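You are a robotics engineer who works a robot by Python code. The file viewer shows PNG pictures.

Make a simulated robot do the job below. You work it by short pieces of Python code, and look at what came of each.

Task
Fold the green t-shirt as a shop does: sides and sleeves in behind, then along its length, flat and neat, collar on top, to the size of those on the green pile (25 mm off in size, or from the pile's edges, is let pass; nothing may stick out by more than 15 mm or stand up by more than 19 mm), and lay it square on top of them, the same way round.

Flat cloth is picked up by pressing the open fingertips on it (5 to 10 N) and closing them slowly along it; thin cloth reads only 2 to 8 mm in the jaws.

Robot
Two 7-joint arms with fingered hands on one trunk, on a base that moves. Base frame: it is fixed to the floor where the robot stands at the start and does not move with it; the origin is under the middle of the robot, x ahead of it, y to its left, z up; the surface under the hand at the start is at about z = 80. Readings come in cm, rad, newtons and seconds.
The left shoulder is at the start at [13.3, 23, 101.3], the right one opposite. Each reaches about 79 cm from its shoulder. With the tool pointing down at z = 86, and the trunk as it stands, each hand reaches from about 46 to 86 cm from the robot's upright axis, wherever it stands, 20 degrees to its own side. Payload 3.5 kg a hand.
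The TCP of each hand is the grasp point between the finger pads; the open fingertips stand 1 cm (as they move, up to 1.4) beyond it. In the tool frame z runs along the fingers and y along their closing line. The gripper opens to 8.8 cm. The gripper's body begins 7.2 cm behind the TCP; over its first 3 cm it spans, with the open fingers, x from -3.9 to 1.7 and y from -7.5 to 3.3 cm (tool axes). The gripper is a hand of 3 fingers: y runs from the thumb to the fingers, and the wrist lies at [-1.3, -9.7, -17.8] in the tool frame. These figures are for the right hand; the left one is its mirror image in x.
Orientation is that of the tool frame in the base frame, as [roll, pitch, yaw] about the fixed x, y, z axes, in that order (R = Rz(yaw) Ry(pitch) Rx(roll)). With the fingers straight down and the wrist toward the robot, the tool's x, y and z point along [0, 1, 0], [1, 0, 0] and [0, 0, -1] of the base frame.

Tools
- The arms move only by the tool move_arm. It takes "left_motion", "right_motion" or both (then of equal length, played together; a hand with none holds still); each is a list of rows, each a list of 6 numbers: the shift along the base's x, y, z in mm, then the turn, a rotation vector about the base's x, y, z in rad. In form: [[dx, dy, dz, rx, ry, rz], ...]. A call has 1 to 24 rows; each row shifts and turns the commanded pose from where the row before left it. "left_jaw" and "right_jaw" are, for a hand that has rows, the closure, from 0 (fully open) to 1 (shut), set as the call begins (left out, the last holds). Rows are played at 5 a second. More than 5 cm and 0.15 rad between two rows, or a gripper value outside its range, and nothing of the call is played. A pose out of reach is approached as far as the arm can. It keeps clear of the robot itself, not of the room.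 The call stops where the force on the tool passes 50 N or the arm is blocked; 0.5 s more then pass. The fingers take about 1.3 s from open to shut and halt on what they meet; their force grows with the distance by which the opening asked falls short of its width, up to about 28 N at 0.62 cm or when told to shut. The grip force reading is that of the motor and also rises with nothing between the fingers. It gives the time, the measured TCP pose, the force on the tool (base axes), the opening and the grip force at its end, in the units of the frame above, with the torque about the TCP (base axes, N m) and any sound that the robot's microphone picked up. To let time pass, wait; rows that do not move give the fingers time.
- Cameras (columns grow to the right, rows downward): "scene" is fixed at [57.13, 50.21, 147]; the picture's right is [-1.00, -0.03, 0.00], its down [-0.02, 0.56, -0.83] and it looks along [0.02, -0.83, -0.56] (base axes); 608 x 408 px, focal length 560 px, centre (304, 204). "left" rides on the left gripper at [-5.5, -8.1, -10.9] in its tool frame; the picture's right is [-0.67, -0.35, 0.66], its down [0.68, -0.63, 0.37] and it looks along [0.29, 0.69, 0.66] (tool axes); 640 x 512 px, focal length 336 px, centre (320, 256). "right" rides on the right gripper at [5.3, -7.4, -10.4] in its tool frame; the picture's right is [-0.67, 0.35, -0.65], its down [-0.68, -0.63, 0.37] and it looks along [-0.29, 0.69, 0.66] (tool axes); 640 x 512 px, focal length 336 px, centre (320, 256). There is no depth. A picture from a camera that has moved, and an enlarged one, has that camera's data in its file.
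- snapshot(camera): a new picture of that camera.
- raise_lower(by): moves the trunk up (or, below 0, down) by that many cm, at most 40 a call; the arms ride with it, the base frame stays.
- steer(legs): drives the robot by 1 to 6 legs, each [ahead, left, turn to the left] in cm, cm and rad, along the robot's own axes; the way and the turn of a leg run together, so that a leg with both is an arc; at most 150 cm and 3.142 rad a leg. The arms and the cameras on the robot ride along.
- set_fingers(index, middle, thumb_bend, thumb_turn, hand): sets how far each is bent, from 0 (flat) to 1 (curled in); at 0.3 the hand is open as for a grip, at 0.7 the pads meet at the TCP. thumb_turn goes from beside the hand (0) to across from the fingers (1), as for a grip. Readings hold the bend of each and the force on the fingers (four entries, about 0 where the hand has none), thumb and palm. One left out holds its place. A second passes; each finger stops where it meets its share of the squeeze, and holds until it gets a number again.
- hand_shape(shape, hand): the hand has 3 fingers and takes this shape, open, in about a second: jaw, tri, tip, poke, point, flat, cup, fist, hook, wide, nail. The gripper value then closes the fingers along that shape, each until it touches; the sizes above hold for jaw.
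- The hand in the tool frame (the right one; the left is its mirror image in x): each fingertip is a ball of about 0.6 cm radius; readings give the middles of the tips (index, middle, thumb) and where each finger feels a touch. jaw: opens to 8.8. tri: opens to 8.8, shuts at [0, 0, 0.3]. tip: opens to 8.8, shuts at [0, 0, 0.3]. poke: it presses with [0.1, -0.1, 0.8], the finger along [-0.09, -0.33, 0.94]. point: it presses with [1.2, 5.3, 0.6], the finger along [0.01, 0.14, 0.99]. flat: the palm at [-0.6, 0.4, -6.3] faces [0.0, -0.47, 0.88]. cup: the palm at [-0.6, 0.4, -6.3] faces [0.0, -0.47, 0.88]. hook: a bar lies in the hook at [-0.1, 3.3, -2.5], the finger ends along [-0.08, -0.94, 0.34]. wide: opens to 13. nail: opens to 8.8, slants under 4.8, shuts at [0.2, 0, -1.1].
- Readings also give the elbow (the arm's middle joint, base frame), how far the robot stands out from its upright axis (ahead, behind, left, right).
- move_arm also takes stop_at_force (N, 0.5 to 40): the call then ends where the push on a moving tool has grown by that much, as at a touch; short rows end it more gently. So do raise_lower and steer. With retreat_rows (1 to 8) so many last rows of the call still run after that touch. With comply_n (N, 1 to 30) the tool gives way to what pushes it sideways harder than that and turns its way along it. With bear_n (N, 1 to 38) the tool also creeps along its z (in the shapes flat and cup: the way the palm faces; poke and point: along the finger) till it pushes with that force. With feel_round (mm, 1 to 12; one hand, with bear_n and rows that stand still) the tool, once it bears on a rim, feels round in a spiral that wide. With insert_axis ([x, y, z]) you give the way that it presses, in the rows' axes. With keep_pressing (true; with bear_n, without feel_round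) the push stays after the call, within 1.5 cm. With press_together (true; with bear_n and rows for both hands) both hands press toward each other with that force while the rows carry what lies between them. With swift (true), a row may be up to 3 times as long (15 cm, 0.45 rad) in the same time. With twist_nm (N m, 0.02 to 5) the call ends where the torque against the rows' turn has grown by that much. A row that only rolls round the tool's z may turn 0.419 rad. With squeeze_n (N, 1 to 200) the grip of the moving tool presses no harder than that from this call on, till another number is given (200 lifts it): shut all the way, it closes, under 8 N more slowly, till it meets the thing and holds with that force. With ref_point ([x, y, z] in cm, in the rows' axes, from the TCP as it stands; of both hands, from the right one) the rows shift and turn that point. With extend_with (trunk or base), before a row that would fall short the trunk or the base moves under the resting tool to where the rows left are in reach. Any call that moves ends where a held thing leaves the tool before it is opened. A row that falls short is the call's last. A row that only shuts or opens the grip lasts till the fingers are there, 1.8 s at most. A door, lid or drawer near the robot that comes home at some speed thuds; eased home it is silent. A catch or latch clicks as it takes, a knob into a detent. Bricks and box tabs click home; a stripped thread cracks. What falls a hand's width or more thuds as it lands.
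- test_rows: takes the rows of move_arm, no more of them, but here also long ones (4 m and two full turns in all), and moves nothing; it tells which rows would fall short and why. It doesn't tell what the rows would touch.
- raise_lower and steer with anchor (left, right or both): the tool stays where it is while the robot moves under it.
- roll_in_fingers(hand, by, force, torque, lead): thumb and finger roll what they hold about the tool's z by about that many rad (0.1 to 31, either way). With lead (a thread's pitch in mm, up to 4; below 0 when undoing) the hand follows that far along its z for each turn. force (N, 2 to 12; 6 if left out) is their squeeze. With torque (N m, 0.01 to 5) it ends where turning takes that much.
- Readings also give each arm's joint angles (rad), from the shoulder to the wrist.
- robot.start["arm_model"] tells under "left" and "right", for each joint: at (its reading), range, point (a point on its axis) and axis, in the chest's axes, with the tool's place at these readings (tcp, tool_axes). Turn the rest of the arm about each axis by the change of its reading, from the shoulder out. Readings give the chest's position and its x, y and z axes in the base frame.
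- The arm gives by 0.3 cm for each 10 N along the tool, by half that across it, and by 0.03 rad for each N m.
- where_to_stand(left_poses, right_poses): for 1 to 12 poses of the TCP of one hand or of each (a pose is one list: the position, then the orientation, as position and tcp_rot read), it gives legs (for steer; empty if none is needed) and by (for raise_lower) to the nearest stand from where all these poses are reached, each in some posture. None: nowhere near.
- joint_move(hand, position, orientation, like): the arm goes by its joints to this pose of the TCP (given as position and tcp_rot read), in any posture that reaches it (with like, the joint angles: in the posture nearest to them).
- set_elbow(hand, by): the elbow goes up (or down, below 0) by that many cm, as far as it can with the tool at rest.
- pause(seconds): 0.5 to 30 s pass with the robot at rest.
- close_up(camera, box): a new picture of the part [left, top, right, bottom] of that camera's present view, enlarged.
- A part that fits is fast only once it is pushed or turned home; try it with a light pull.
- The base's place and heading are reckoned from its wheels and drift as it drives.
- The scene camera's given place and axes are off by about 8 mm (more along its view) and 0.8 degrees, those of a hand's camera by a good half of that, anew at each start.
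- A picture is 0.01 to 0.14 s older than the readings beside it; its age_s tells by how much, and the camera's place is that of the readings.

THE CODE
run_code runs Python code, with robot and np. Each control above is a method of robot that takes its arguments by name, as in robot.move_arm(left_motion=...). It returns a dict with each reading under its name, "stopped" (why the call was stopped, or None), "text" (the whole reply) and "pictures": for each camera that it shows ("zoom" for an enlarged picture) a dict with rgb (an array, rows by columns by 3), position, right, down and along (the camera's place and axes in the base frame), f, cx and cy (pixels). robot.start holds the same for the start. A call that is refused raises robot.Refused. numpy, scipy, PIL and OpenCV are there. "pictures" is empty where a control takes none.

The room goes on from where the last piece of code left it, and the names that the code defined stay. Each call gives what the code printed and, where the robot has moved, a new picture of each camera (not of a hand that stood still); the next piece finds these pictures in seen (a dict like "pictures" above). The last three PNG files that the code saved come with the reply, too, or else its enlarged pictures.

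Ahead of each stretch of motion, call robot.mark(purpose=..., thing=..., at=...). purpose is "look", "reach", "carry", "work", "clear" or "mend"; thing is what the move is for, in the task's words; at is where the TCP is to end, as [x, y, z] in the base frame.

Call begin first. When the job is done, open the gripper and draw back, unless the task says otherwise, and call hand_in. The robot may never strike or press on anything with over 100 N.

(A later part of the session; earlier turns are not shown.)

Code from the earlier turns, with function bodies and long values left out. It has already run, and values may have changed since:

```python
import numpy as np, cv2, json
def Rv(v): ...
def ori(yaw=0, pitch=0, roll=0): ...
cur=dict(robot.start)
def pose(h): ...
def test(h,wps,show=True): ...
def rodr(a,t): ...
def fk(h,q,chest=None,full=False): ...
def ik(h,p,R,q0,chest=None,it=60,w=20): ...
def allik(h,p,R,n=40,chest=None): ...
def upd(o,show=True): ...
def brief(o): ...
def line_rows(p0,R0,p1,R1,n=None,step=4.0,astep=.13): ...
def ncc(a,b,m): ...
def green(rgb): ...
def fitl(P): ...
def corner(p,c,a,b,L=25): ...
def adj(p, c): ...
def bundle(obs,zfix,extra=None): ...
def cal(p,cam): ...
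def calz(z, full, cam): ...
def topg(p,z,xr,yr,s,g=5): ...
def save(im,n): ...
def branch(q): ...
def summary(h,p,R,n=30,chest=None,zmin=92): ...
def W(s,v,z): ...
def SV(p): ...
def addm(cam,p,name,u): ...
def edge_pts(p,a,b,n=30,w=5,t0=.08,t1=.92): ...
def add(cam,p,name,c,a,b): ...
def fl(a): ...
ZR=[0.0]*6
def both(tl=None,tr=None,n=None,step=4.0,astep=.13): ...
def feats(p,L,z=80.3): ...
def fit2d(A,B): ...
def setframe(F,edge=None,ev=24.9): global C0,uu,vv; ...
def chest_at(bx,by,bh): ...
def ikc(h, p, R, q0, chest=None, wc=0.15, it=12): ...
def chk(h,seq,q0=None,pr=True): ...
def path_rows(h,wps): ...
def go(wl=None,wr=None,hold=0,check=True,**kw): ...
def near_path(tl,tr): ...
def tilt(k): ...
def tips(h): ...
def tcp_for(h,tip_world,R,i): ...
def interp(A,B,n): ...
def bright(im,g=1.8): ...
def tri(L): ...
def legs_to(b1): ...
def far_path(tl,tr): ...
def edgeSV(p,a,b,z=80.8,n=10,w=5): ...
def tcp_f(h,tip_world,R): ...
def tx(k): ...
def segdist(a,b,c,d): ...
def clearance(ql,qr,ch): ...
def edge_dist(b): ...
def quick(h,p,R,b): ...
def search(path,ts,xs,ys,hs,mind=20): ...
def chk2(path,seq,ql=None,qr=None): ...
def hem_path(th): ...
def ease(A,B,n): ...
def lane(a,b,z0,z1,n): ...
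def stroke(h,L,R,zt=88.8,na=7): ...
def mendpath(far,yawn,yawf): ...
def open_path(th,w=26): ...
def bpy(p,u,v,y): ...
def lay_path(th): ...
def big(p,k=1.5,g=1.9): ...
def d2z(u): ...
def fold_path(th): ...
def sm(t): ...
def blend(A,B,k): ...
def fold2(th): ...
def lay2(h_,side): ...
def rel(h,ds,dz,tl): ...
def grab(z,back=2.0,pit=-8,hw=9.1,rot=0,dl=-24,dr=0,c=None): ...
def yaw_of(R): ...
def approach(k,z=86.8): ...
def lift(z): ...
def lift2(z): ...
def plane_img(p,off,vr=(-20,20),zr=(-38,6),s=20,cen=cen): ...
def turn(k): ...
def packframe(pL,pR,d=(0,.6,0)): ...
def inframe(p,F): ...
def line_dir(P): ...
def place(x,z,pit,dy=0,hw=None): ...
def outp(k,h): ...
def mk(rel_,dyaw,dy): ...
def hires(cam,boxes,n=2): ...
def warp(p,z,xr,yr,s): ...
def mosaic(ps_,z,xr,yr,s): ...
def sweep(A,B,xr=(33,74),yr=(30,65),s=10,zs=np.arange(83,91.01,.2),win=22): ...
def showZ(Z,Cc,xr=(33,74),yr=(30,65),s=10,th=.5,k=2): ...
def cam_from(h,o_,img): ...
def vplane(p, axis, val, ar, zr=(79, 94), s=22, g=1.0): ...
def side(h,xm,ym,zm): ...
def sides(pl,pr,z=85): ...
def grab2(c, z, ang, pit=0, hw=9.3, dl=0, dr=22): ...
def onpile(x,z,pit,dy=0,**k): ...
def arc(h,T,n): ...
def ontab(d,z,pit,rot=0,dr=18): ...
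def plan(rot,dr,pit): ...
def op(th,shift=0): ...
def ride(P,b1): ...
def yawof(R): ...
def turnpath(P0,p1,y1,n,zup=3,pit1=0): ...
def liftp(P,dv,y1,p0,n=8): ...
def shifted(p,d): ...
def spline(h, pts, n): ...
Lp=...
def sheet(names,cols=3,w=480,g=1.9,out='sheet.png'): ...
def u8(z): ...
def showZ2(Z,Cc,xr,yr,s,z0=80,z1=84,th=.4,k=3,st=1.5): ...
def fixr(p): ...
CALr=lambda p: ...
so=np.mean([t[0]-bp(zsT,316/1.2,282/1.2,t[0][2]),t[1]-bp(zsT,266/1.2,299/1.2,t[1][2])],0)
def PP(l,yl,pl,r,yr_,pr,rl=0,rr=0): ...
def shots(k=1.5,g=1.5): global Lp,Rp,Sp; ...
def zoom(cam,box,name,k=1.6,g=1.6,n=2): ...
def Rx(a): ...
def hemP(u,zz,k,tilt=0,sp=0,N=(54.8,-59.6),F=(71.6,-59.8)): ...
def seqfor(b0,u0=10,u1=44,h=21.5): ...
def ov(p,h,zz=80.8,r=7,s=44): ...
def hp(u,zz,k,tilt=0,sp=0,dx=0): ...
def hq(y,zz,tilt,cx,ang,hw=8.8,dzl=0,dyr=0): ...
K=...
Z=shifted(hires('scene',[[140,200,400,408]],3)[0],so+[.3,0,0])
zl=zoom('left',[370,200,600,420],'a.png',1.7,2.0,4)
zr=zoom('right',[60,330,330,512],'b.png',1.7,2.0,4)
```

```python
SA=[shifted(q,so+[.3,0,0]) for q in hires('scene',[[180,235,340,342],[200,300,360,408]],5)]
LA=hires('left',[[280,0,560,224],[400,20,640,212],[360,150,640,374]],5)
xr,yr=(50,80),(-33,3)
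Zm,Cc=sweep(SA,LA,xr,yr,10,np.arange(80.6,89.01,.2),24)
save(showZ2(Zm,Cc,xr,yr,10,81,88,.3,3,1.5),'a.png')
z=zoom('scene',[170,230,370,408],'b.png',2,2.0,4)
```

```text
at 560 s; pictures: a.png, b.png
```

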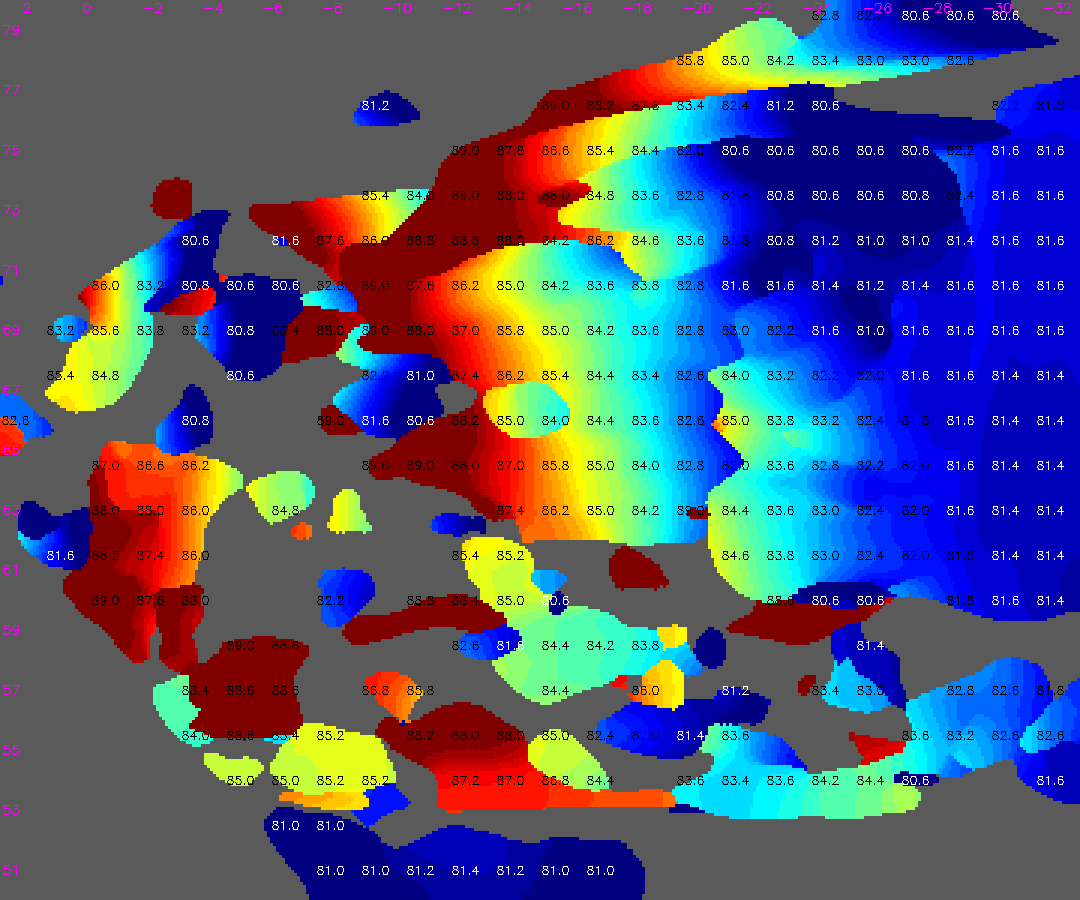

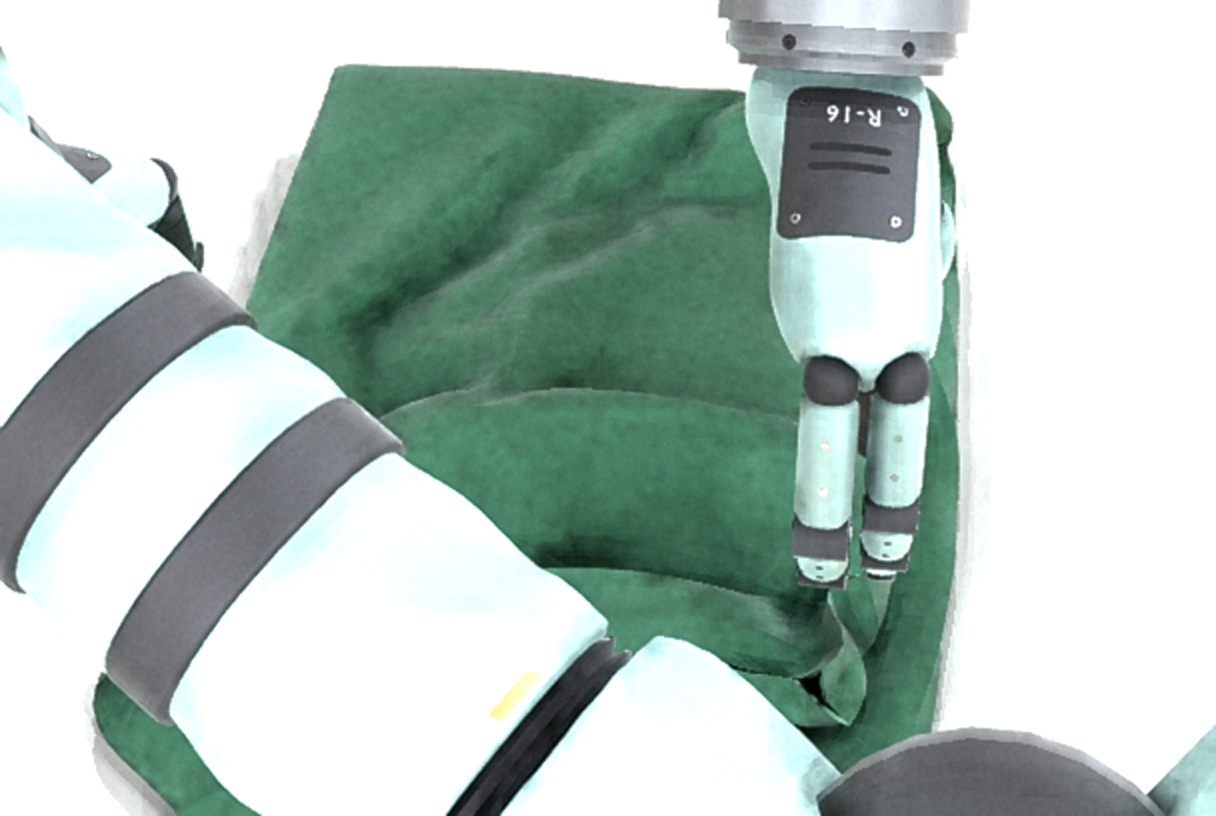

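```python
print('loop',tri([(zr,np.array((980,790))/1.7),(zl,np.array((718,402))/1.7)]))
print('near flap corner',tri([(zr,np.array((690,690))/1.7),(Lp,np.array((903,280))/1.5)]))
print('collar far',tri([(Rp,np.array((541,705))/1.5),(Lp,np.array((765,610))/1.5)]))
RA=[fixr(q) for q in hires('right',[[40,340,260,512],[180,340,400,512]],5)]
xr,yr=(52,72),(-8,7)
Zm,Cc=sweep(RA,LA,xr,yr,14,np.arange(80.2,89.01,.2),24)
save(showZ2(Zm,Cc,xr,yr,14,80,88,.3,3,1),'a.png')
save(np.hstack([topg(dict(p,rgb=bright(p['rgb'],1.9)),84.5,(51,78),(-9,7),32,2) for p in (Lp,Rp)]),'b.png')
```

```text
loop (array([68.56665098,  1.0823301 , 80.56068306]), [0.05, 0.05])
near flap corner (array([60.86063378, -0.26303161, 83.17651895]), [0.05, 0.05])
collar far (array([74.41475385,  4.98430914, 79.97941758]), [0.11, 0.11])
at 560 s; pictures: a.png, b.png
```

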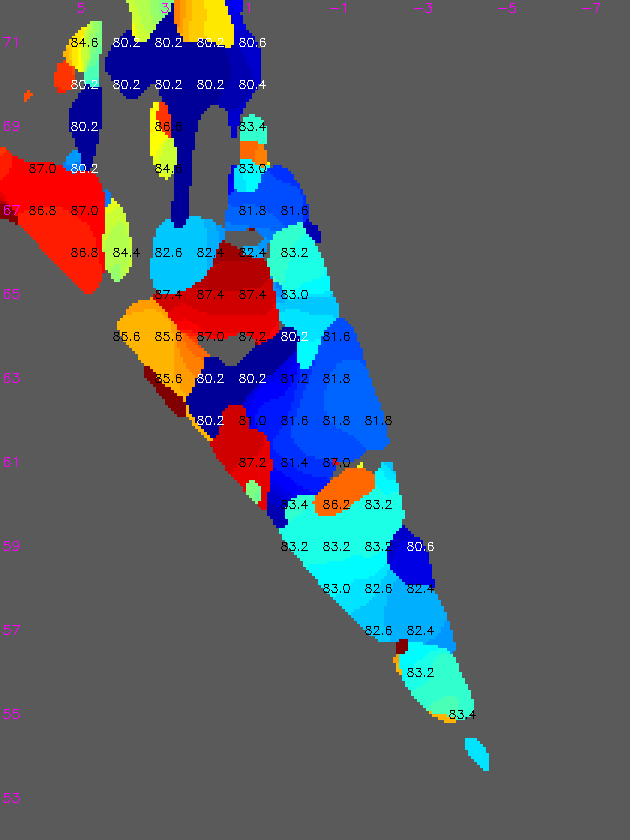

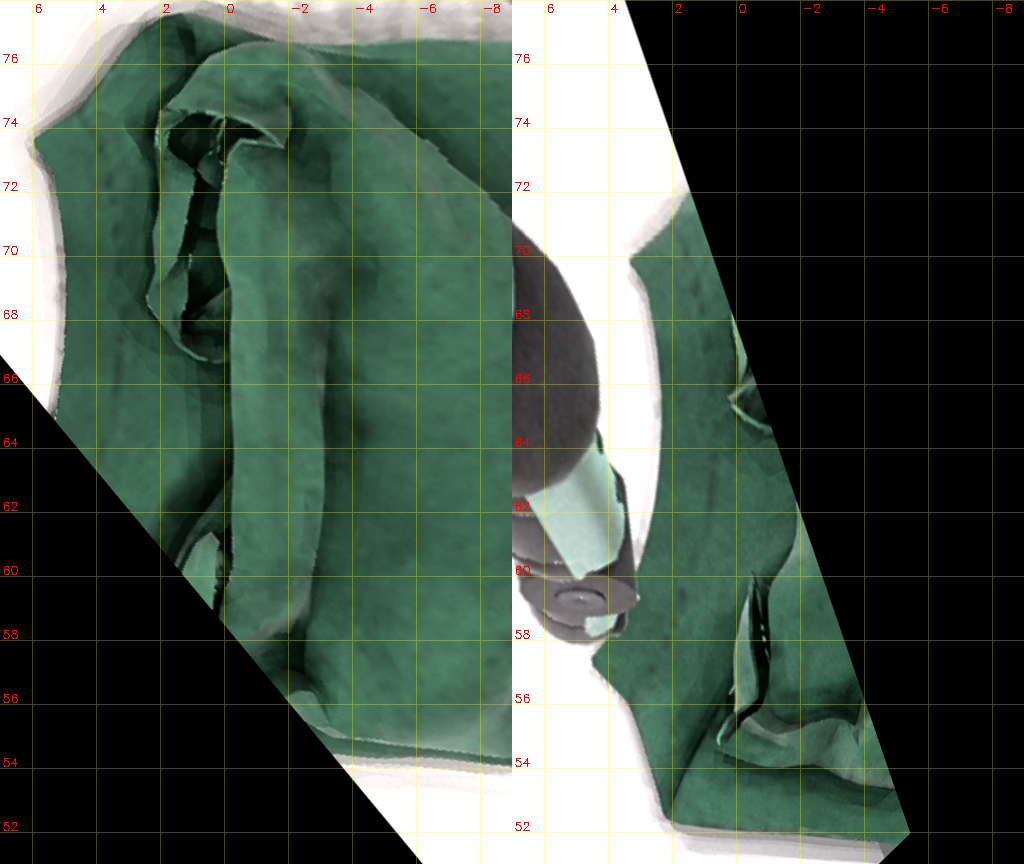

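```python
b=cur['robot x, y, heading']
Pl=pose('left')
print('turn at present base')
seq=[(dict(left=Pl,right=(np.array([54.7-k*1.5,2.6-k*6,95+2*k]),ori(87-150*k))),b) for k in np.linspace(.15,1,6)]
ql,qr=chk2(None,seq)
for bb in [(11,-2,-.55),(11.4,-4.8,-.216),(11.4,-6,-.45)]:
    print(bb,edge_dist(bb))
    chk2(None,[(grab2((64.4,y),zz,-92,pit,8.8,0,22),bb) for y,zz,pit in [(-15,95,0),(-29,87,-8),(-29,81.5,-12),(-26,92,-5),(-19,105,0),(-8,121,0)]],ql,qr)
```

```text
turn at present base
 [11.44 -4.83 -0.22] L err 0.0 m 0.79 [ 1.2  0.7 -0.4  1.1  2.1 -2.  -0.3] ez 104 | R err 0.0 m 0.79 [ 1.6  0.4 -1.2  1.7  1.6 -1.2  0.7] ez 111 | clear 21
 [11.44 -4.83 -0.22] L err 0.0 m 0.77 [ 1.2  0.7 -0.4  1.1  2.1 -1.9 -0.4] ez 104 | R err 0.0 m 0.68 [ 1.7  0.4 -1.3  1.8  1.4 -1.4  1.4] ez 114 | clear 21
 [11.44 -4.83 -0.22] L err 0.0 m 0.76 [ 1.2  0.7 -0.4  1.1  2.1 -1.9 -0.4] ez 104 | R err 0.0 m 0.66 [ 1.8  0.4 -1.4  1.9  1.5 -1.7  2. ] ez 116 | clear 21
 [11.44 -4.83 -0.22] L err 0.0 m 0.76 [ 1.2  0.7 -0.4  1.1  2.1 -1.9 -0.4] ez 104 | R err 0.0 m 0.44 [ 2.   0.3 -1.5  1.8  1.7 -1.8  2.6] ez 121 | clear 22
 [11.44 -4.83 -0.22] L err 0.0 m 0.75 [ 1.2  0.7 -0.4  1.1  2.1 -1.9 -0.4] ez 105 | R err 0.0 m 0.26 [ 2.5  0.1 -1.9  1.6  2.2 -1.5  2.7] ez 131 | clear 22
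 [11.44 -4.83 -0.22] L err 0.0 m 0.75 [ 1.2  0.7 -0.4  1.1  2.1 -1.9 -0.4] ez 105 | R err 0.0 m 0.16 [ 2.6 -0.  -2.1  1.5  2.6 -1.5  2.8] ez 132 | clear 21
(11, -2, -0.55) 24.240499999999997
 [11.   -2.   -0.55] L err 0.0 m 0.94 [ 1.1  0.8 -0.5  1.4  1.9 -1.7 -0.1] ez 103 | R err 0.0 m 0.26 [ 2.4 -0.  -2.   1.3  2.3 -1.5  2.7] ez 128 | clear 18
 [11.   -2.   -0.55] L err 0.0 m 0.51 [ 1.4  0.3 -0.6  0.5  1.6 -1.5 -0.3] ez 106 | R err 0.0 m 0.31 [ 2.   0.4 -2.   1.5  1.9 -1.4  2.7] ez 122 | clear 18
 [11.   -2.   -0.55] L err 0.6 m 0.16 [ 1.5  0.2 -0.9  0.2  1.9 -1.3 -0.6] ez 107 | R err 0.0 m 0.30 [ 1.8  0.4 -1.9  1.5  1.7 -1.4  2.7] ez 115 | clear 16
 [11.   -2.   -0.55] L err 0.0 m 0.87 [ 1.4  0.6 -0.8  0.9  1.9 -1.5 -0.2] ez 107 | R err 0.0 m 0.27 [ 2.2  0.3 -2.   1.5  2.  -1.5  2.7] ez 125 | clear 18
 [11.   -2.   -0.55] L err 0.0 m 0.76 [ 1.4  0.9 -0.7  1.2  2.1 -1.7  0. ] ez 112 | R err 0.0 m 0.31 [ 2.5  0.2 -1.9  1.4  2.4 -1.7  2.7] ez 132 | clear 18
 [11.   -2.   -0.55] L err 0.0 m 0.35 [ 1.6  1.1 -0.6  1.1  2.5 -2.2  0.3] ez 120 | R err 0.0 m 0.07 [ 2.6 -0.1 -1.5  0.6  2.8 -2.5  2.8] ez 131 | clear 18
(11.4, -4.8, -0.216) 24.130900000000004
 [11.4  -4.8  -0.22] L err 0.0 m 0.79 [ 1.4  0.4 -0.6  0.9  1.9 -1.7 -0.3] ez 106 | R err 0.0 m 0.19 [ 2.6  0.1 -2.3  1.7  2.5 -1.3  2.8] ez 133 | clear 16
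 [11.4  -4.8  -0.22] L err 4.0 m 0.16 [ 1.6 -0.  -0.8  0.2  1.8 -1.2 -0.6] ez 110 | R err 0.0 m 0.08 [ 2.3  0.5 -2.5  1.9  1.9 -1.   2.9] ez 130 | clear 15
 [11.4  -4.8  -0.22] L err 8.5 m 0.47 [ 1.6  0.1 -1.5  0.5  2.2 -1.  -0.5] ez 107 | R err 0.1 m 0.03 [ 2.2  0.4 -2.5  1.8  1.7 -0.8  3. ] ez 126 | clear 13
 [11.4  -4.8  -0.22] L err 2.0 m 0.03 [ 1.8 -0.  -1.7  0.1  2.8 -1.4 -0.7] ez 111 | R err 0.0 m 0.13 [ 2.4  0.5 -2.4  1.9  2.1 -1.1  2.9] ez 133 | clear 12
 [11.4  -4.8  -0.22] L err 1.0 m 0.03 [ 1.9  0.2 -0.8  0.1  2.2 -1.8 -0.6] ez 119 | R err 0.0 m 0.21 [ 2.6  0.4 -2.2  1.7  2.5 -1.5  2.8] ez 138 | clear 10
 [11.4  -4.8  -0.22] L err 0.7 m 0.03 [ 2.1  0.4 -0.4  0.1  2.1 -2.2 -0.3] ez 128 | R err 2.0 m 0.03 [ 2.7  0.3 -1.8  1.2  2.8 -2.3  3. ] ez 138 | clear 10
(11.4, -6, -0.45) 24.254500000000004
 [11.4  -6.   -0.45] L err 0.0 m 0.91 [ 1.1  0.8 -0.5  1.3  2.  -1.7 -0.1] ez 103 | R err 0.0 m 0.22 [ 2.5 -0.  -2.1  1.4  2.5 -1.5  2.8] ez 129 | clear 18
 [11.4  -6.   -0.45] L err 0.0 m 0.57 [ 1.4  0.3 -0.6  0.6  1.6 -1.5 -0.3] ez 106 | R err 0.0 m 0.21 [ 2.2  0.3 -2.2  1.6  2.  -1.2  2.8] ez 126 | clear 17
 [11.4  -6.   -0.45] L err 0.3 m 0.16 [ 1.5  0.2 -0.8  0.2  1.8 -1.3 -0.6] ez 107 | R err 0.0 m 0.17 [ 2.   0.3 -2.2  1.6  1.8 -1.2  2.8] ez 121 | clear 15
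 [11.4  -6.   -0.45] L err 2.7 m 0.03 [ 1.7  0.2 -0.5  0.1  1.7 -1.6 -0.6] ez 113 | R err 0.0 m 0.24 [ 2.3  0.3 -2.2  1.6  2.1 -1.3  2.8] ez 129 | clear 13
 [11.4  -6.   -0.45] L err 5.3 m 0.03 [ 1.8  0.4 -0.2  0.1  1.8 -2.  -0.4] ez 120 | R err 0.0 m 0.26 [ 2.6  0.2 -2.   1.4  2.5 -1.7  2.7] ez 134 | clear 9
 [11.4  -6.   -0.45] L err 4.4 m 0.03 [ 2.1  0.7 -0.1  0.1  2.  -2.6 -0. ] ez 129 | R err 0.8 m 0.03 [ 2.6 -0.  -1.5  0.7  2.8 -2.6  3. ] ez 132 | clear 9
at 560 s; pictures: none, as the robot has not moved
```

```python
robot.mark(purpose='reach',thing='fold edge of the green t-shirt',at=[55.6,-29,82])
go(None,spline('right',[((53,-9,96.5),ori(50)),((52,-19,96),ori(8))],12))
shots();save(big(Rp,1.8,1.7),'b.png')
RA=[fixr(q) for q in hires('right',[[0,60,260,268],[140,60,400,268],[60,220,320,428],[240,0,500,208]],5)]
xr,yr=(50,80),(-30,7)
Zm,Cc=sweep(RA,LA,xr,yr,10,np.arange(80.2,89.01,.2),22)
save(showZ2(Zm,Cc,xr,yr,10,80,88,.3,3,1.5),'a.png')
```

```text
t 562.8 stopped None base [11.44, -4.83, -0.216]
  left [75.22, 1.49, 95.09] [3.14, -0.002, -0.054] F [0.2, -3.7, -0.7] gap 2.98 grip 0.1 q [1.164, 0.665, -0.326, 1.114, 2.068, -1.984, -0.321]
  right [52.06, -19.08, 95.98] [3.142, -0.007, 1.71] F [0.4, 0.4, -0.4] gap 2.96 grip 0.0 q [1.595, 0.958, -1.304, 2.307, 1.428, -1.614, 1.916]
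at 563 s; pictures: scene, right, b.png, a.png
```

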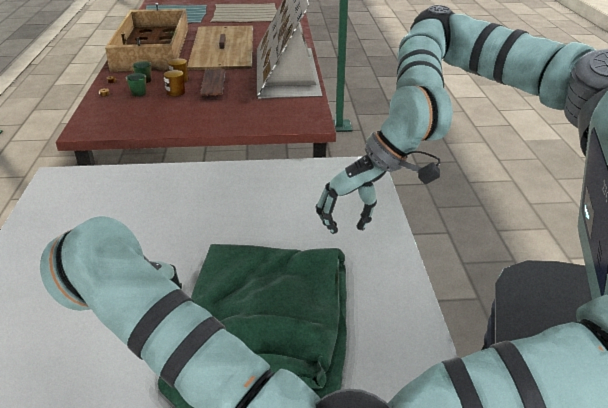

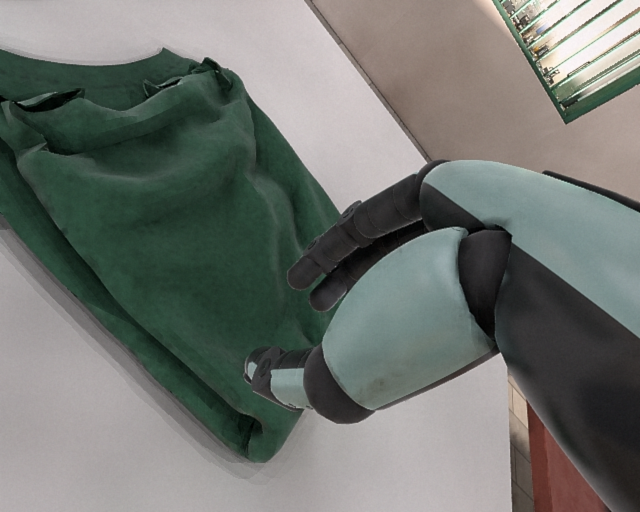

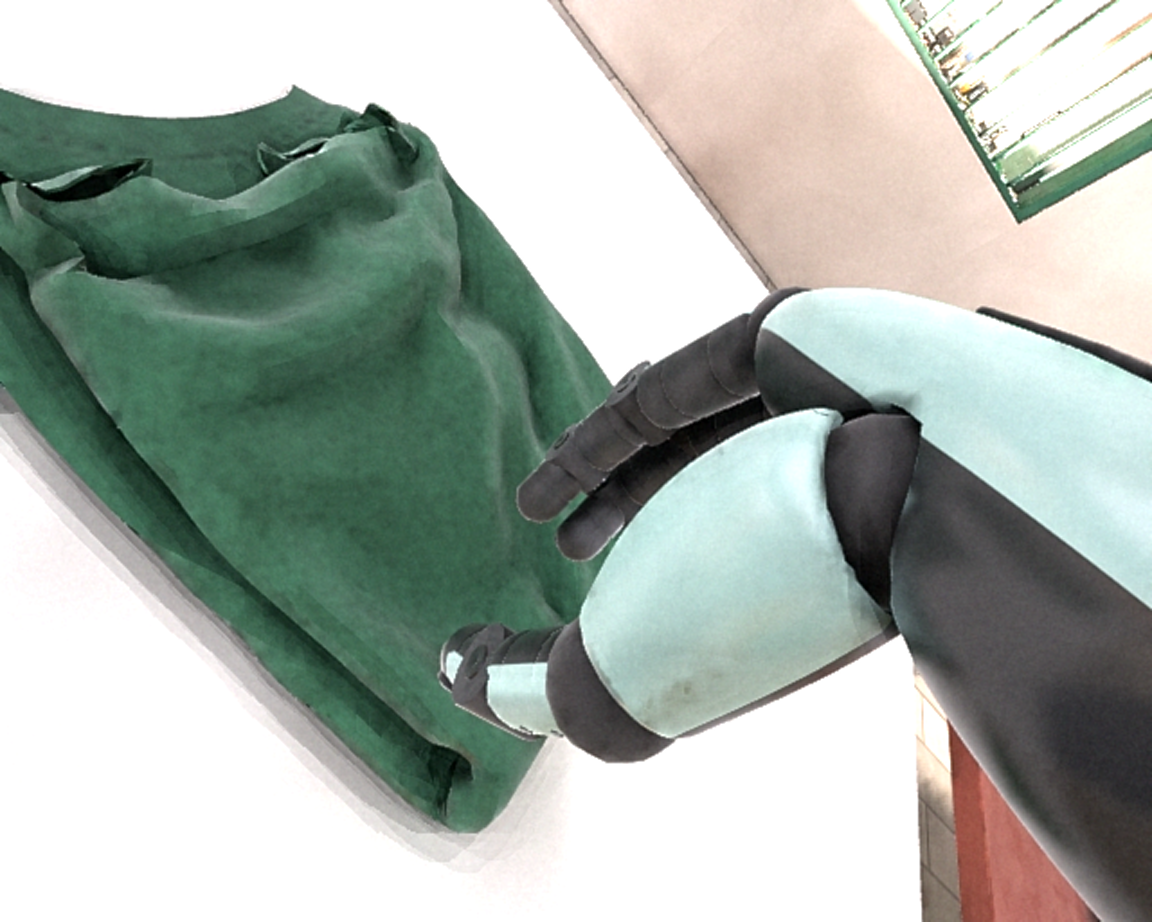

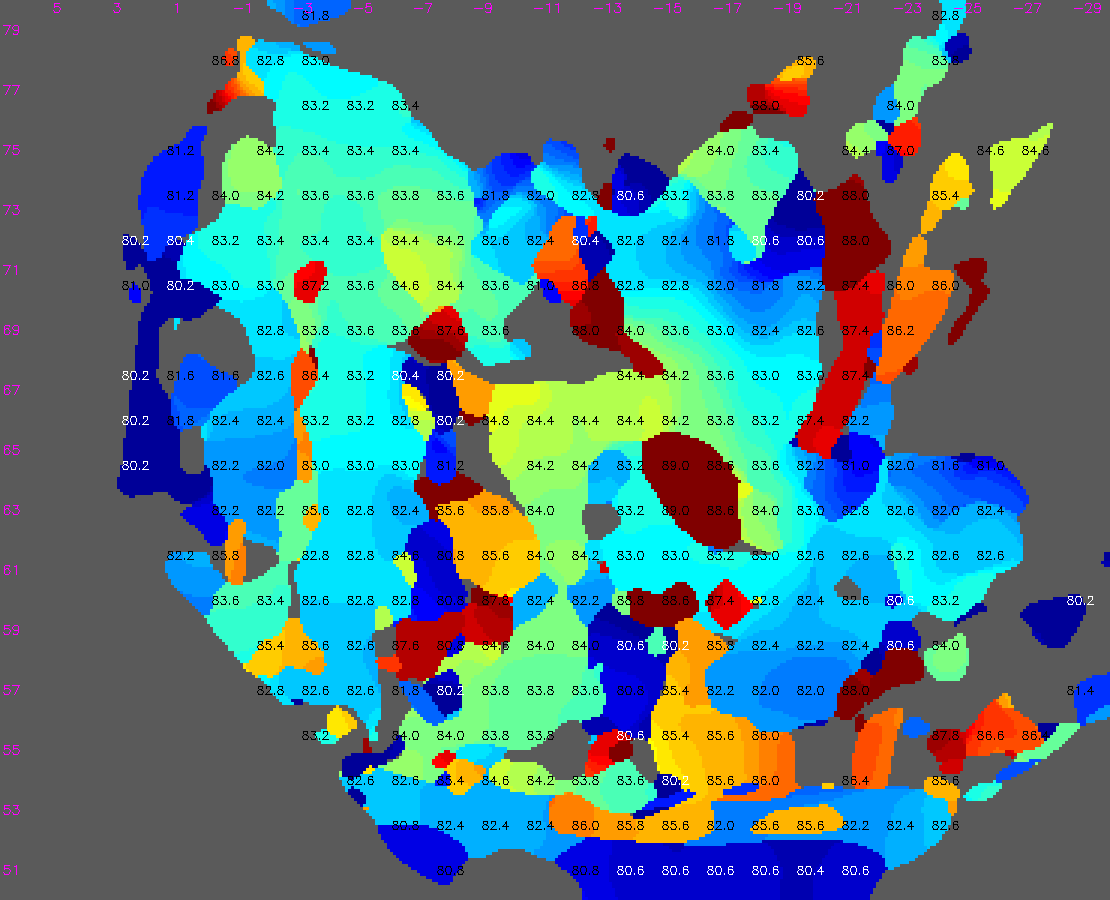

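```python
RA0=RA;Rp0=Rp
robot.mark(purpose='work',thing='green t-shirt (pat the sleeves flat)',at=[67.8,-9.8,82.5])
go(spline('left',[((71,-5,91),ori(-92)),((67.8,-9.8,86),ori(-92)),((67.8,-9.8,83.2),ori(-92))],10),None,left_jaw=.5)
upd(robot.move_arm(left_motion=[ZR]*7,bear_n=9))
print(tips('left'),cur['left_finger forces'])
shots();save(big(Rp,1.8,1.7),'a.png')
go(spline('left',[((67.8,-9.8,86),ori(-92)),((70,-9,91),ori(-92)),((74,-7,95),ori(-90))],9),None)
shots();save(big(Rp,1.8,1.7),'b.png');save(big(Lp,1.5,1.7),'c.png')
```

```text
t 565.7 stopped None base [11.44, -4.83, -0.216]
  left [67.74, -9.83, 83.16] [3.142, 0.007, -0.035] F [1.0, -3.6, 0.7] gap 4.28 grip 0.0 q [0.946, 0.419, -0.438, 1.318, 1.676, -1.677, -0.281]
  right [52.07, -19.09, 95.99] [3.141, -0.005, 1.712] F [0.2, -0.5, 0.7] gap 2.96 grip 0.0 q [1.595, 0.956, -1.306, 2.304, 1.428, -1.614, 1.913]
t 567.6 stopped None base [11.44, -4.83, -0.216]
  left [67.77, -9.83, 81.94] [3.14, 0.007, -0.033] F [0.4, -3.4, 6.0] gap 4.39 grip 0.1 q [0.934, 0.407, -0.438, 1.292, 1.655, -1.649, -0.321]
  right [52.02, -19.09, 96.0] [3.141, -0.005, 1.712] F [0.0, -0.6, 0.6] gap 2.96 grip 0.0 q [1.595, 0.956, -1.306, 2.302, 1.428, -1.613, 1.911]
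[[ 67.31550157 -12.63691116  81.70701733]
 [ 68.74518406 -12.65420306  81.62696144]
 [ 67.86176542  -7.02170934  81.8055281 ]] [0.0, 0.0, 0.0, 0.0, 0.0, 0.1]
t 569.9 stopped None base [11.44, -4.83, -0.216]
  left [74.12, -6.98, 94.7] [3.141, 0.0, -0.007] F [-0.8, -2.6, -1.8] gap 4.39 grip 0.0 q [1.223, 0.524, -0.398, 1.117, 1.906, -1.852, -0.227]
  right [52.08, -19.08, 95.99] [3.141, -0.005, 1.712] F [-0.4, -0.7, 0.7] gap 2.96 grip 0.1 q [1.597, 0.956, -1.306, 2.306, 1.428, -1.616, 1.915]
at 570 s; pictures: scene, left, a.png, b.png, c.png
```

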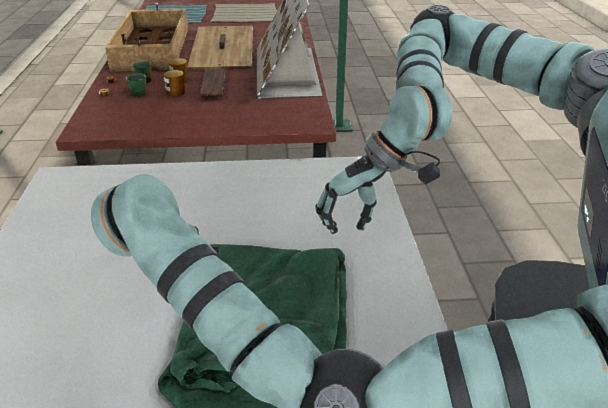

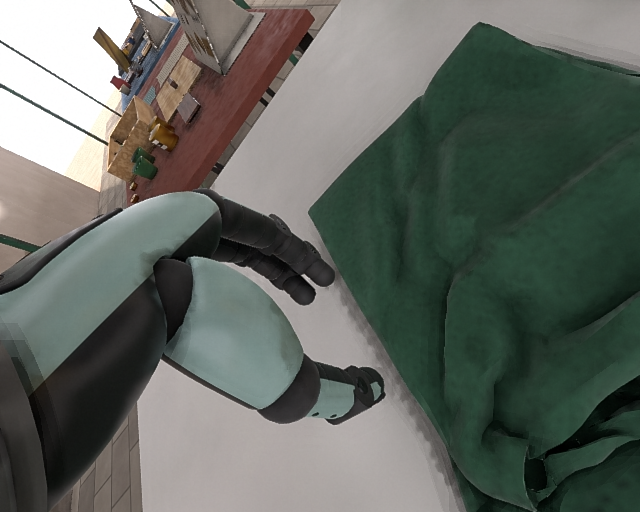

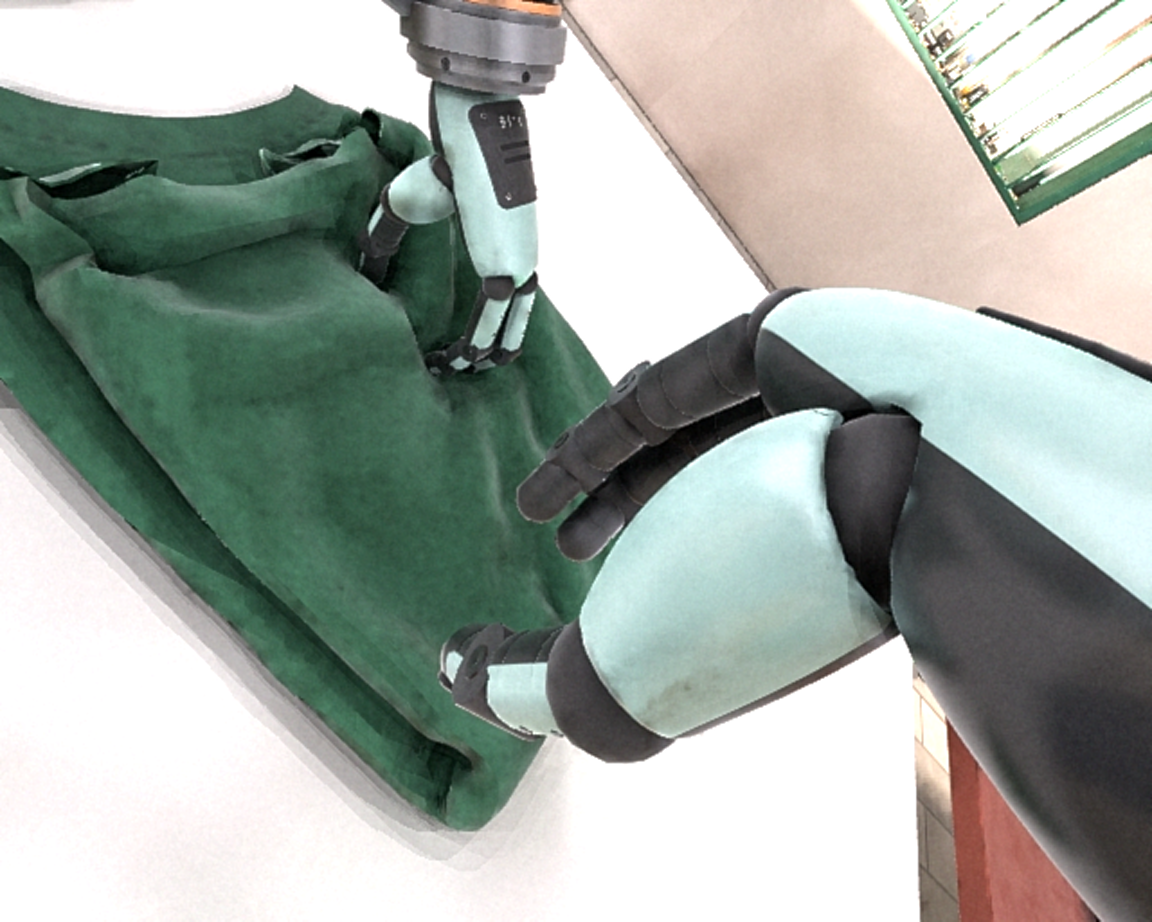

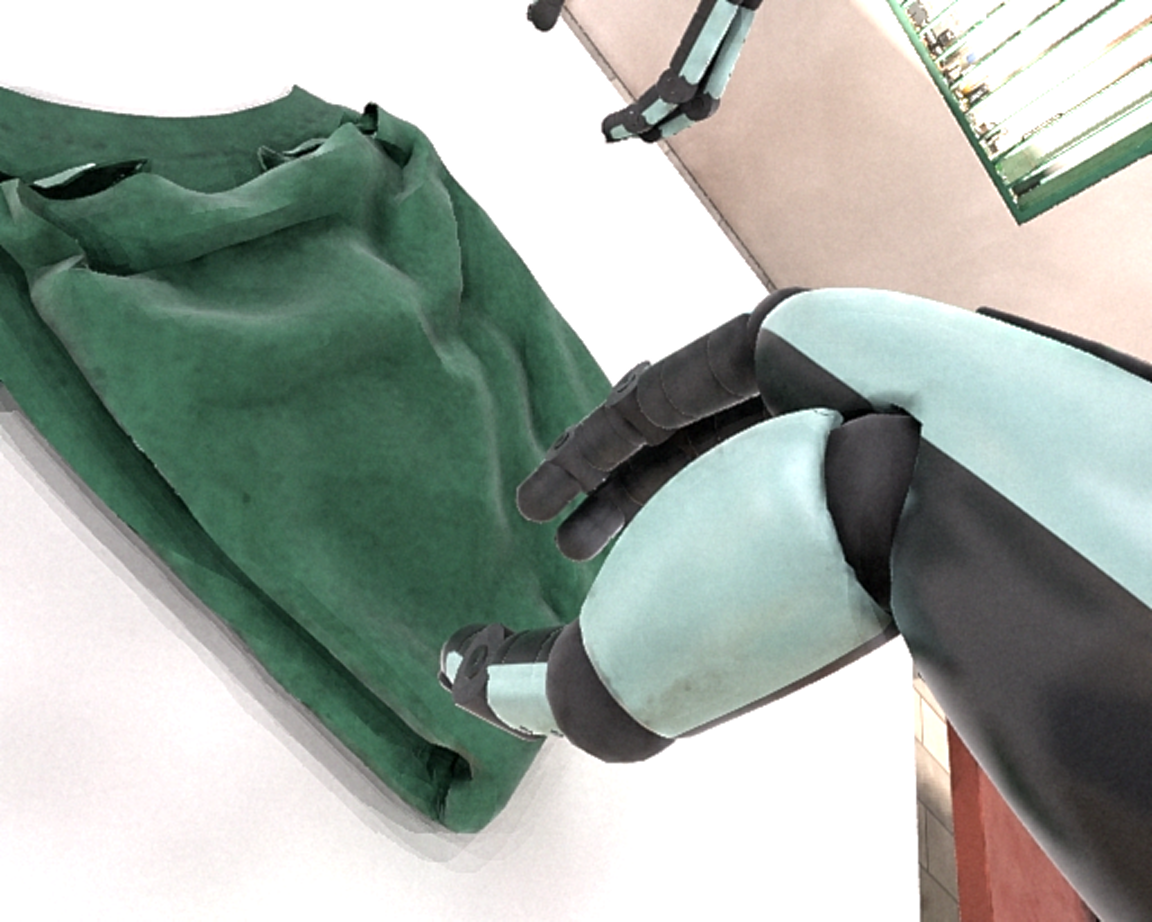

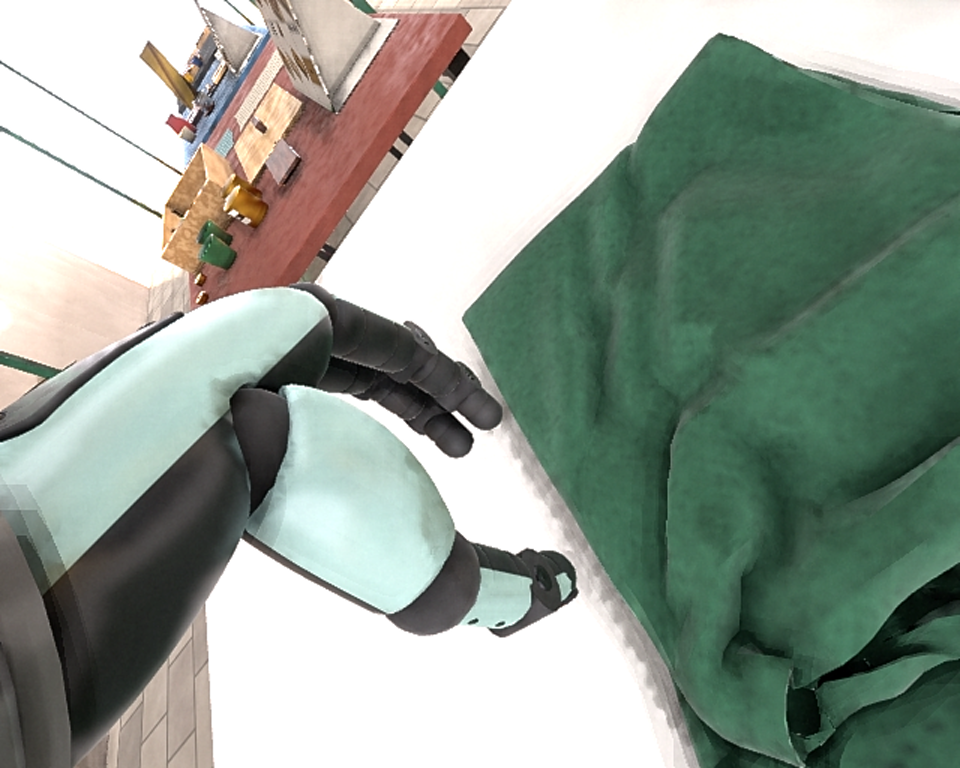

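```python
LA=hires('left',[[300,0,560,208],[400,20,640,212],[360,150,640,374],[400,320,640,512]],5)
RA=[fixr(q) for q in hires('right',[[0,60,260,268],[140,40,400,248],[60,220,320,428],[240,0,500,208]],5)]
xr,yr=(50,80),(-30,7)
Zm2,Cc2=sweep(RA,LA,xr,yr,10,np.arange(80.2,86.61,.2),22)
save(showZ2(Zm2,Cc2,xr,yr,10,80,88,.3,3,1.5),'a.png')
```

```text
at 570 s; pictures: a.png
```

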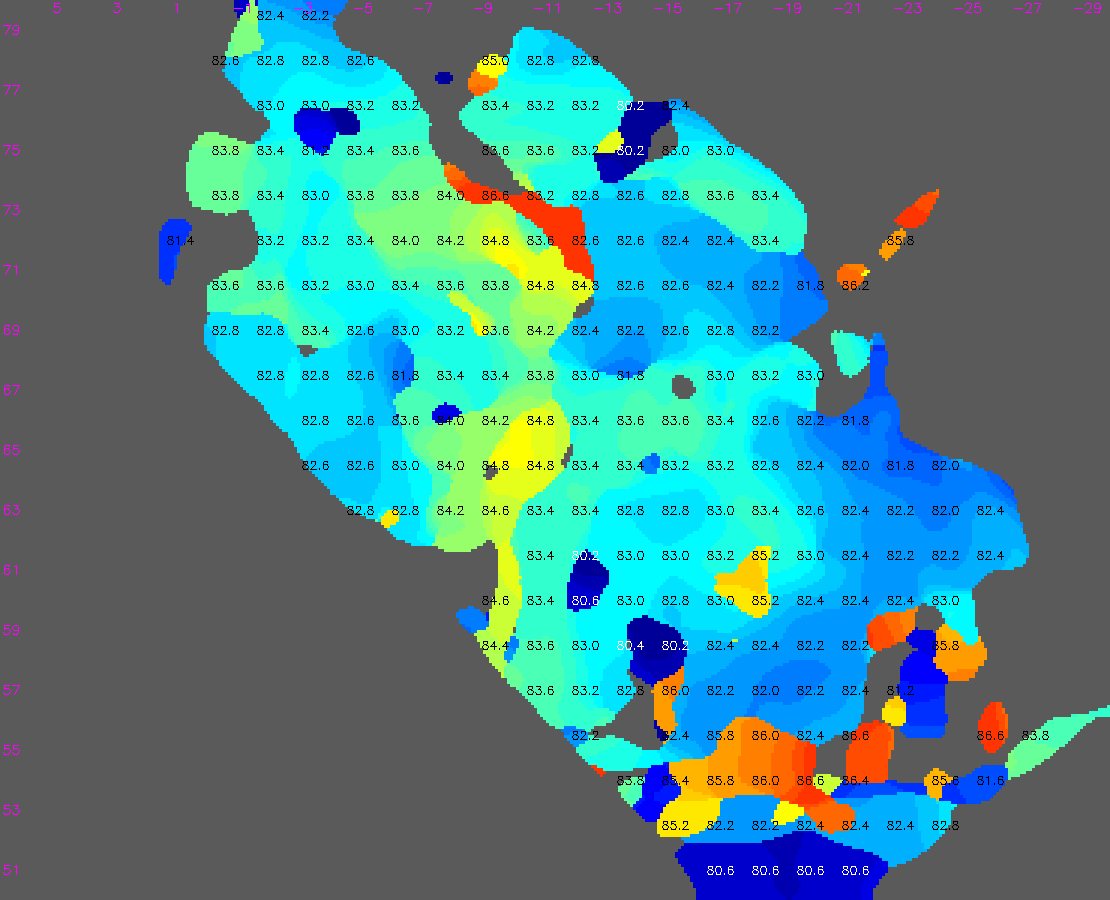

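```python
def margin(bb,dl,dr,path):
    ch=chest_at(*bb);ql=np.array([1.2,.6,-.5,1.1,1.9,-1.7,-.2]);qr=np.array([2.,.4,-1.8,1.6,1.7,-1.5,2.5]);ms=[];cl=[]
    for y,zz,pit in path:
        P=grab2((64.4,y),zz,-91.5,pit,8.7,dl,dr)
        ql,el,ml=ikc('left',*P['left'],ql,ch);qr,er,mr=ikc('right',*P['right'],qr,ch)
        ms.append((ml-el,mr-er));cl.append(clearance(ql,qr,ch))
    return np.min(ms,0).round(2),round(min(cl))
path=[(-29,87,-8),(-29,81.3,-12),(-26,92,-5),(-20,105,0),(-14,121,0)]
for hd in (-.55,-.7,-.85):
    for y in (-2,-6,-10):
        x=11.3-(y+4.8)*.1035
        print(hd,y,round(x,1),[margin((x,y,hd),dl,dr,path) for dl,dr in [(0,15),(8,22)]])
```

```text
-0.55 -2 11.0 [(array([-5.16,  0.01]), 10), (array([0.38, 0.14]), 17)]
-0.55 -6 11.4 [(array([ 0.39, -0.53]), 17), (array([0.48, 0.09]), 17)]
-0.55 -10 11.8 [(array([ 0.3 , -0.69]), 17), (array([0.39, 0.06]), 17)]
-0.7 -2 11.0 [(array([0.39, 0.2 ]), 17), (array([0.48, 0.29]), 17)]
-0.7 -6 11.4 [(array([ 0.3 , -0.51]), 17), (array([0.39, 0.15]), 17)]
-0.7 -10 11.8 [(array([ 0.22, -1.52]), 17), (array([ 0.31, -0.71]), 17)]
-0.85 -2 11.0 [(array([ 0.31, -1.89]), 17), (array([ 0.39, -0.58]), 17)]
-0.85 -6 11.4 [(array([ 0.21, -2.07]), 17), (array([ 0.3 , -1.26]), 17)]
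-0.85 -10 11.8 [(array([ 0.14, -3.92]), 17), (array([ 0.21, -2.16]), 17)]
at 570 s; pictures: none, as the robot has not moved
```

```python
robot.mark(purpose='reach',thing='fold edge of the green t-shirt',at=[55.6,-29,82])
upd(robot.steer(legs=legs_to((11,-2.5,-.68))))
P=grab2((64.4,-28.6),87.5,-91.5,-9,8.7,8,22)
go(spline('left',[P['left']],11),spline('right',[P['right']],11),left_jaw=.5,right_jaw=.5)
shots();save(big(Rp,1.5,1.6),'a.png');save(big(Lp,1.5,1.6),'b.png')
save(np.hstack([ov(Lp,'left',81.3,7,44),ov(Rp,'right',81.3,7,44)]),'c.png')
print(tips('left'),tips('right'))
```

```text
t 571.8 stopped None base [10.92, -2.64, -0.689]
  left [65.86, -32.76, 94.72] [3.142, -0.002, -0.477] F [-2.2, -2.8, -1.6] gap 4.39 grip 0.1 q [1.22, 0.527, -0.398, 1.122, 1.906, -1.852, -0.225]
  right [40.72, -33.63, 96.04] [-3.138, -0.004, 1.243] F [-0.6, 0.2, 0.0] gap 2.96 grip 0.0 q [1.599, 0.956, -1.306, 2.304, 1.433, -1.616, 1.913]
t 575.1 stopped None base [10.93, -2.64, -0.688]
  left [73.03, -28.82, 87.44] [-2.985, -0.022, 0.115] F [-1.1, -1.9, 0.9] gap 4.39 grip 0.1 q [1.119, 0.59, -0.475, 1.121, 1.503, -1.614, 0.134]
  right [55.68, -28.35, 87.46] [-2.995, -0.055, 0.355] F [-1.4, -0.5, -0.4] gap 4.33 grip 0.1 q [1.71, 0.243, -1.489, 1.368, 1.686, -1.857, 2.665]
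[[ 72.82850386 -31.53477873  86.60144424]
 [ 74.21380611 -31.40825661  86.58628413]
 [ 72.7443013  -25.95164657  87.65313111]] [[ 57.19997306 -30.75572117  86.76690006]
 [ 55.78859786 -31.26093961  86.70711417]
 [ 54.5942871  -25.63466684  87.71611193]]
at 575 s; pictures: scene, right, left, a.png, b.png, c.png
```

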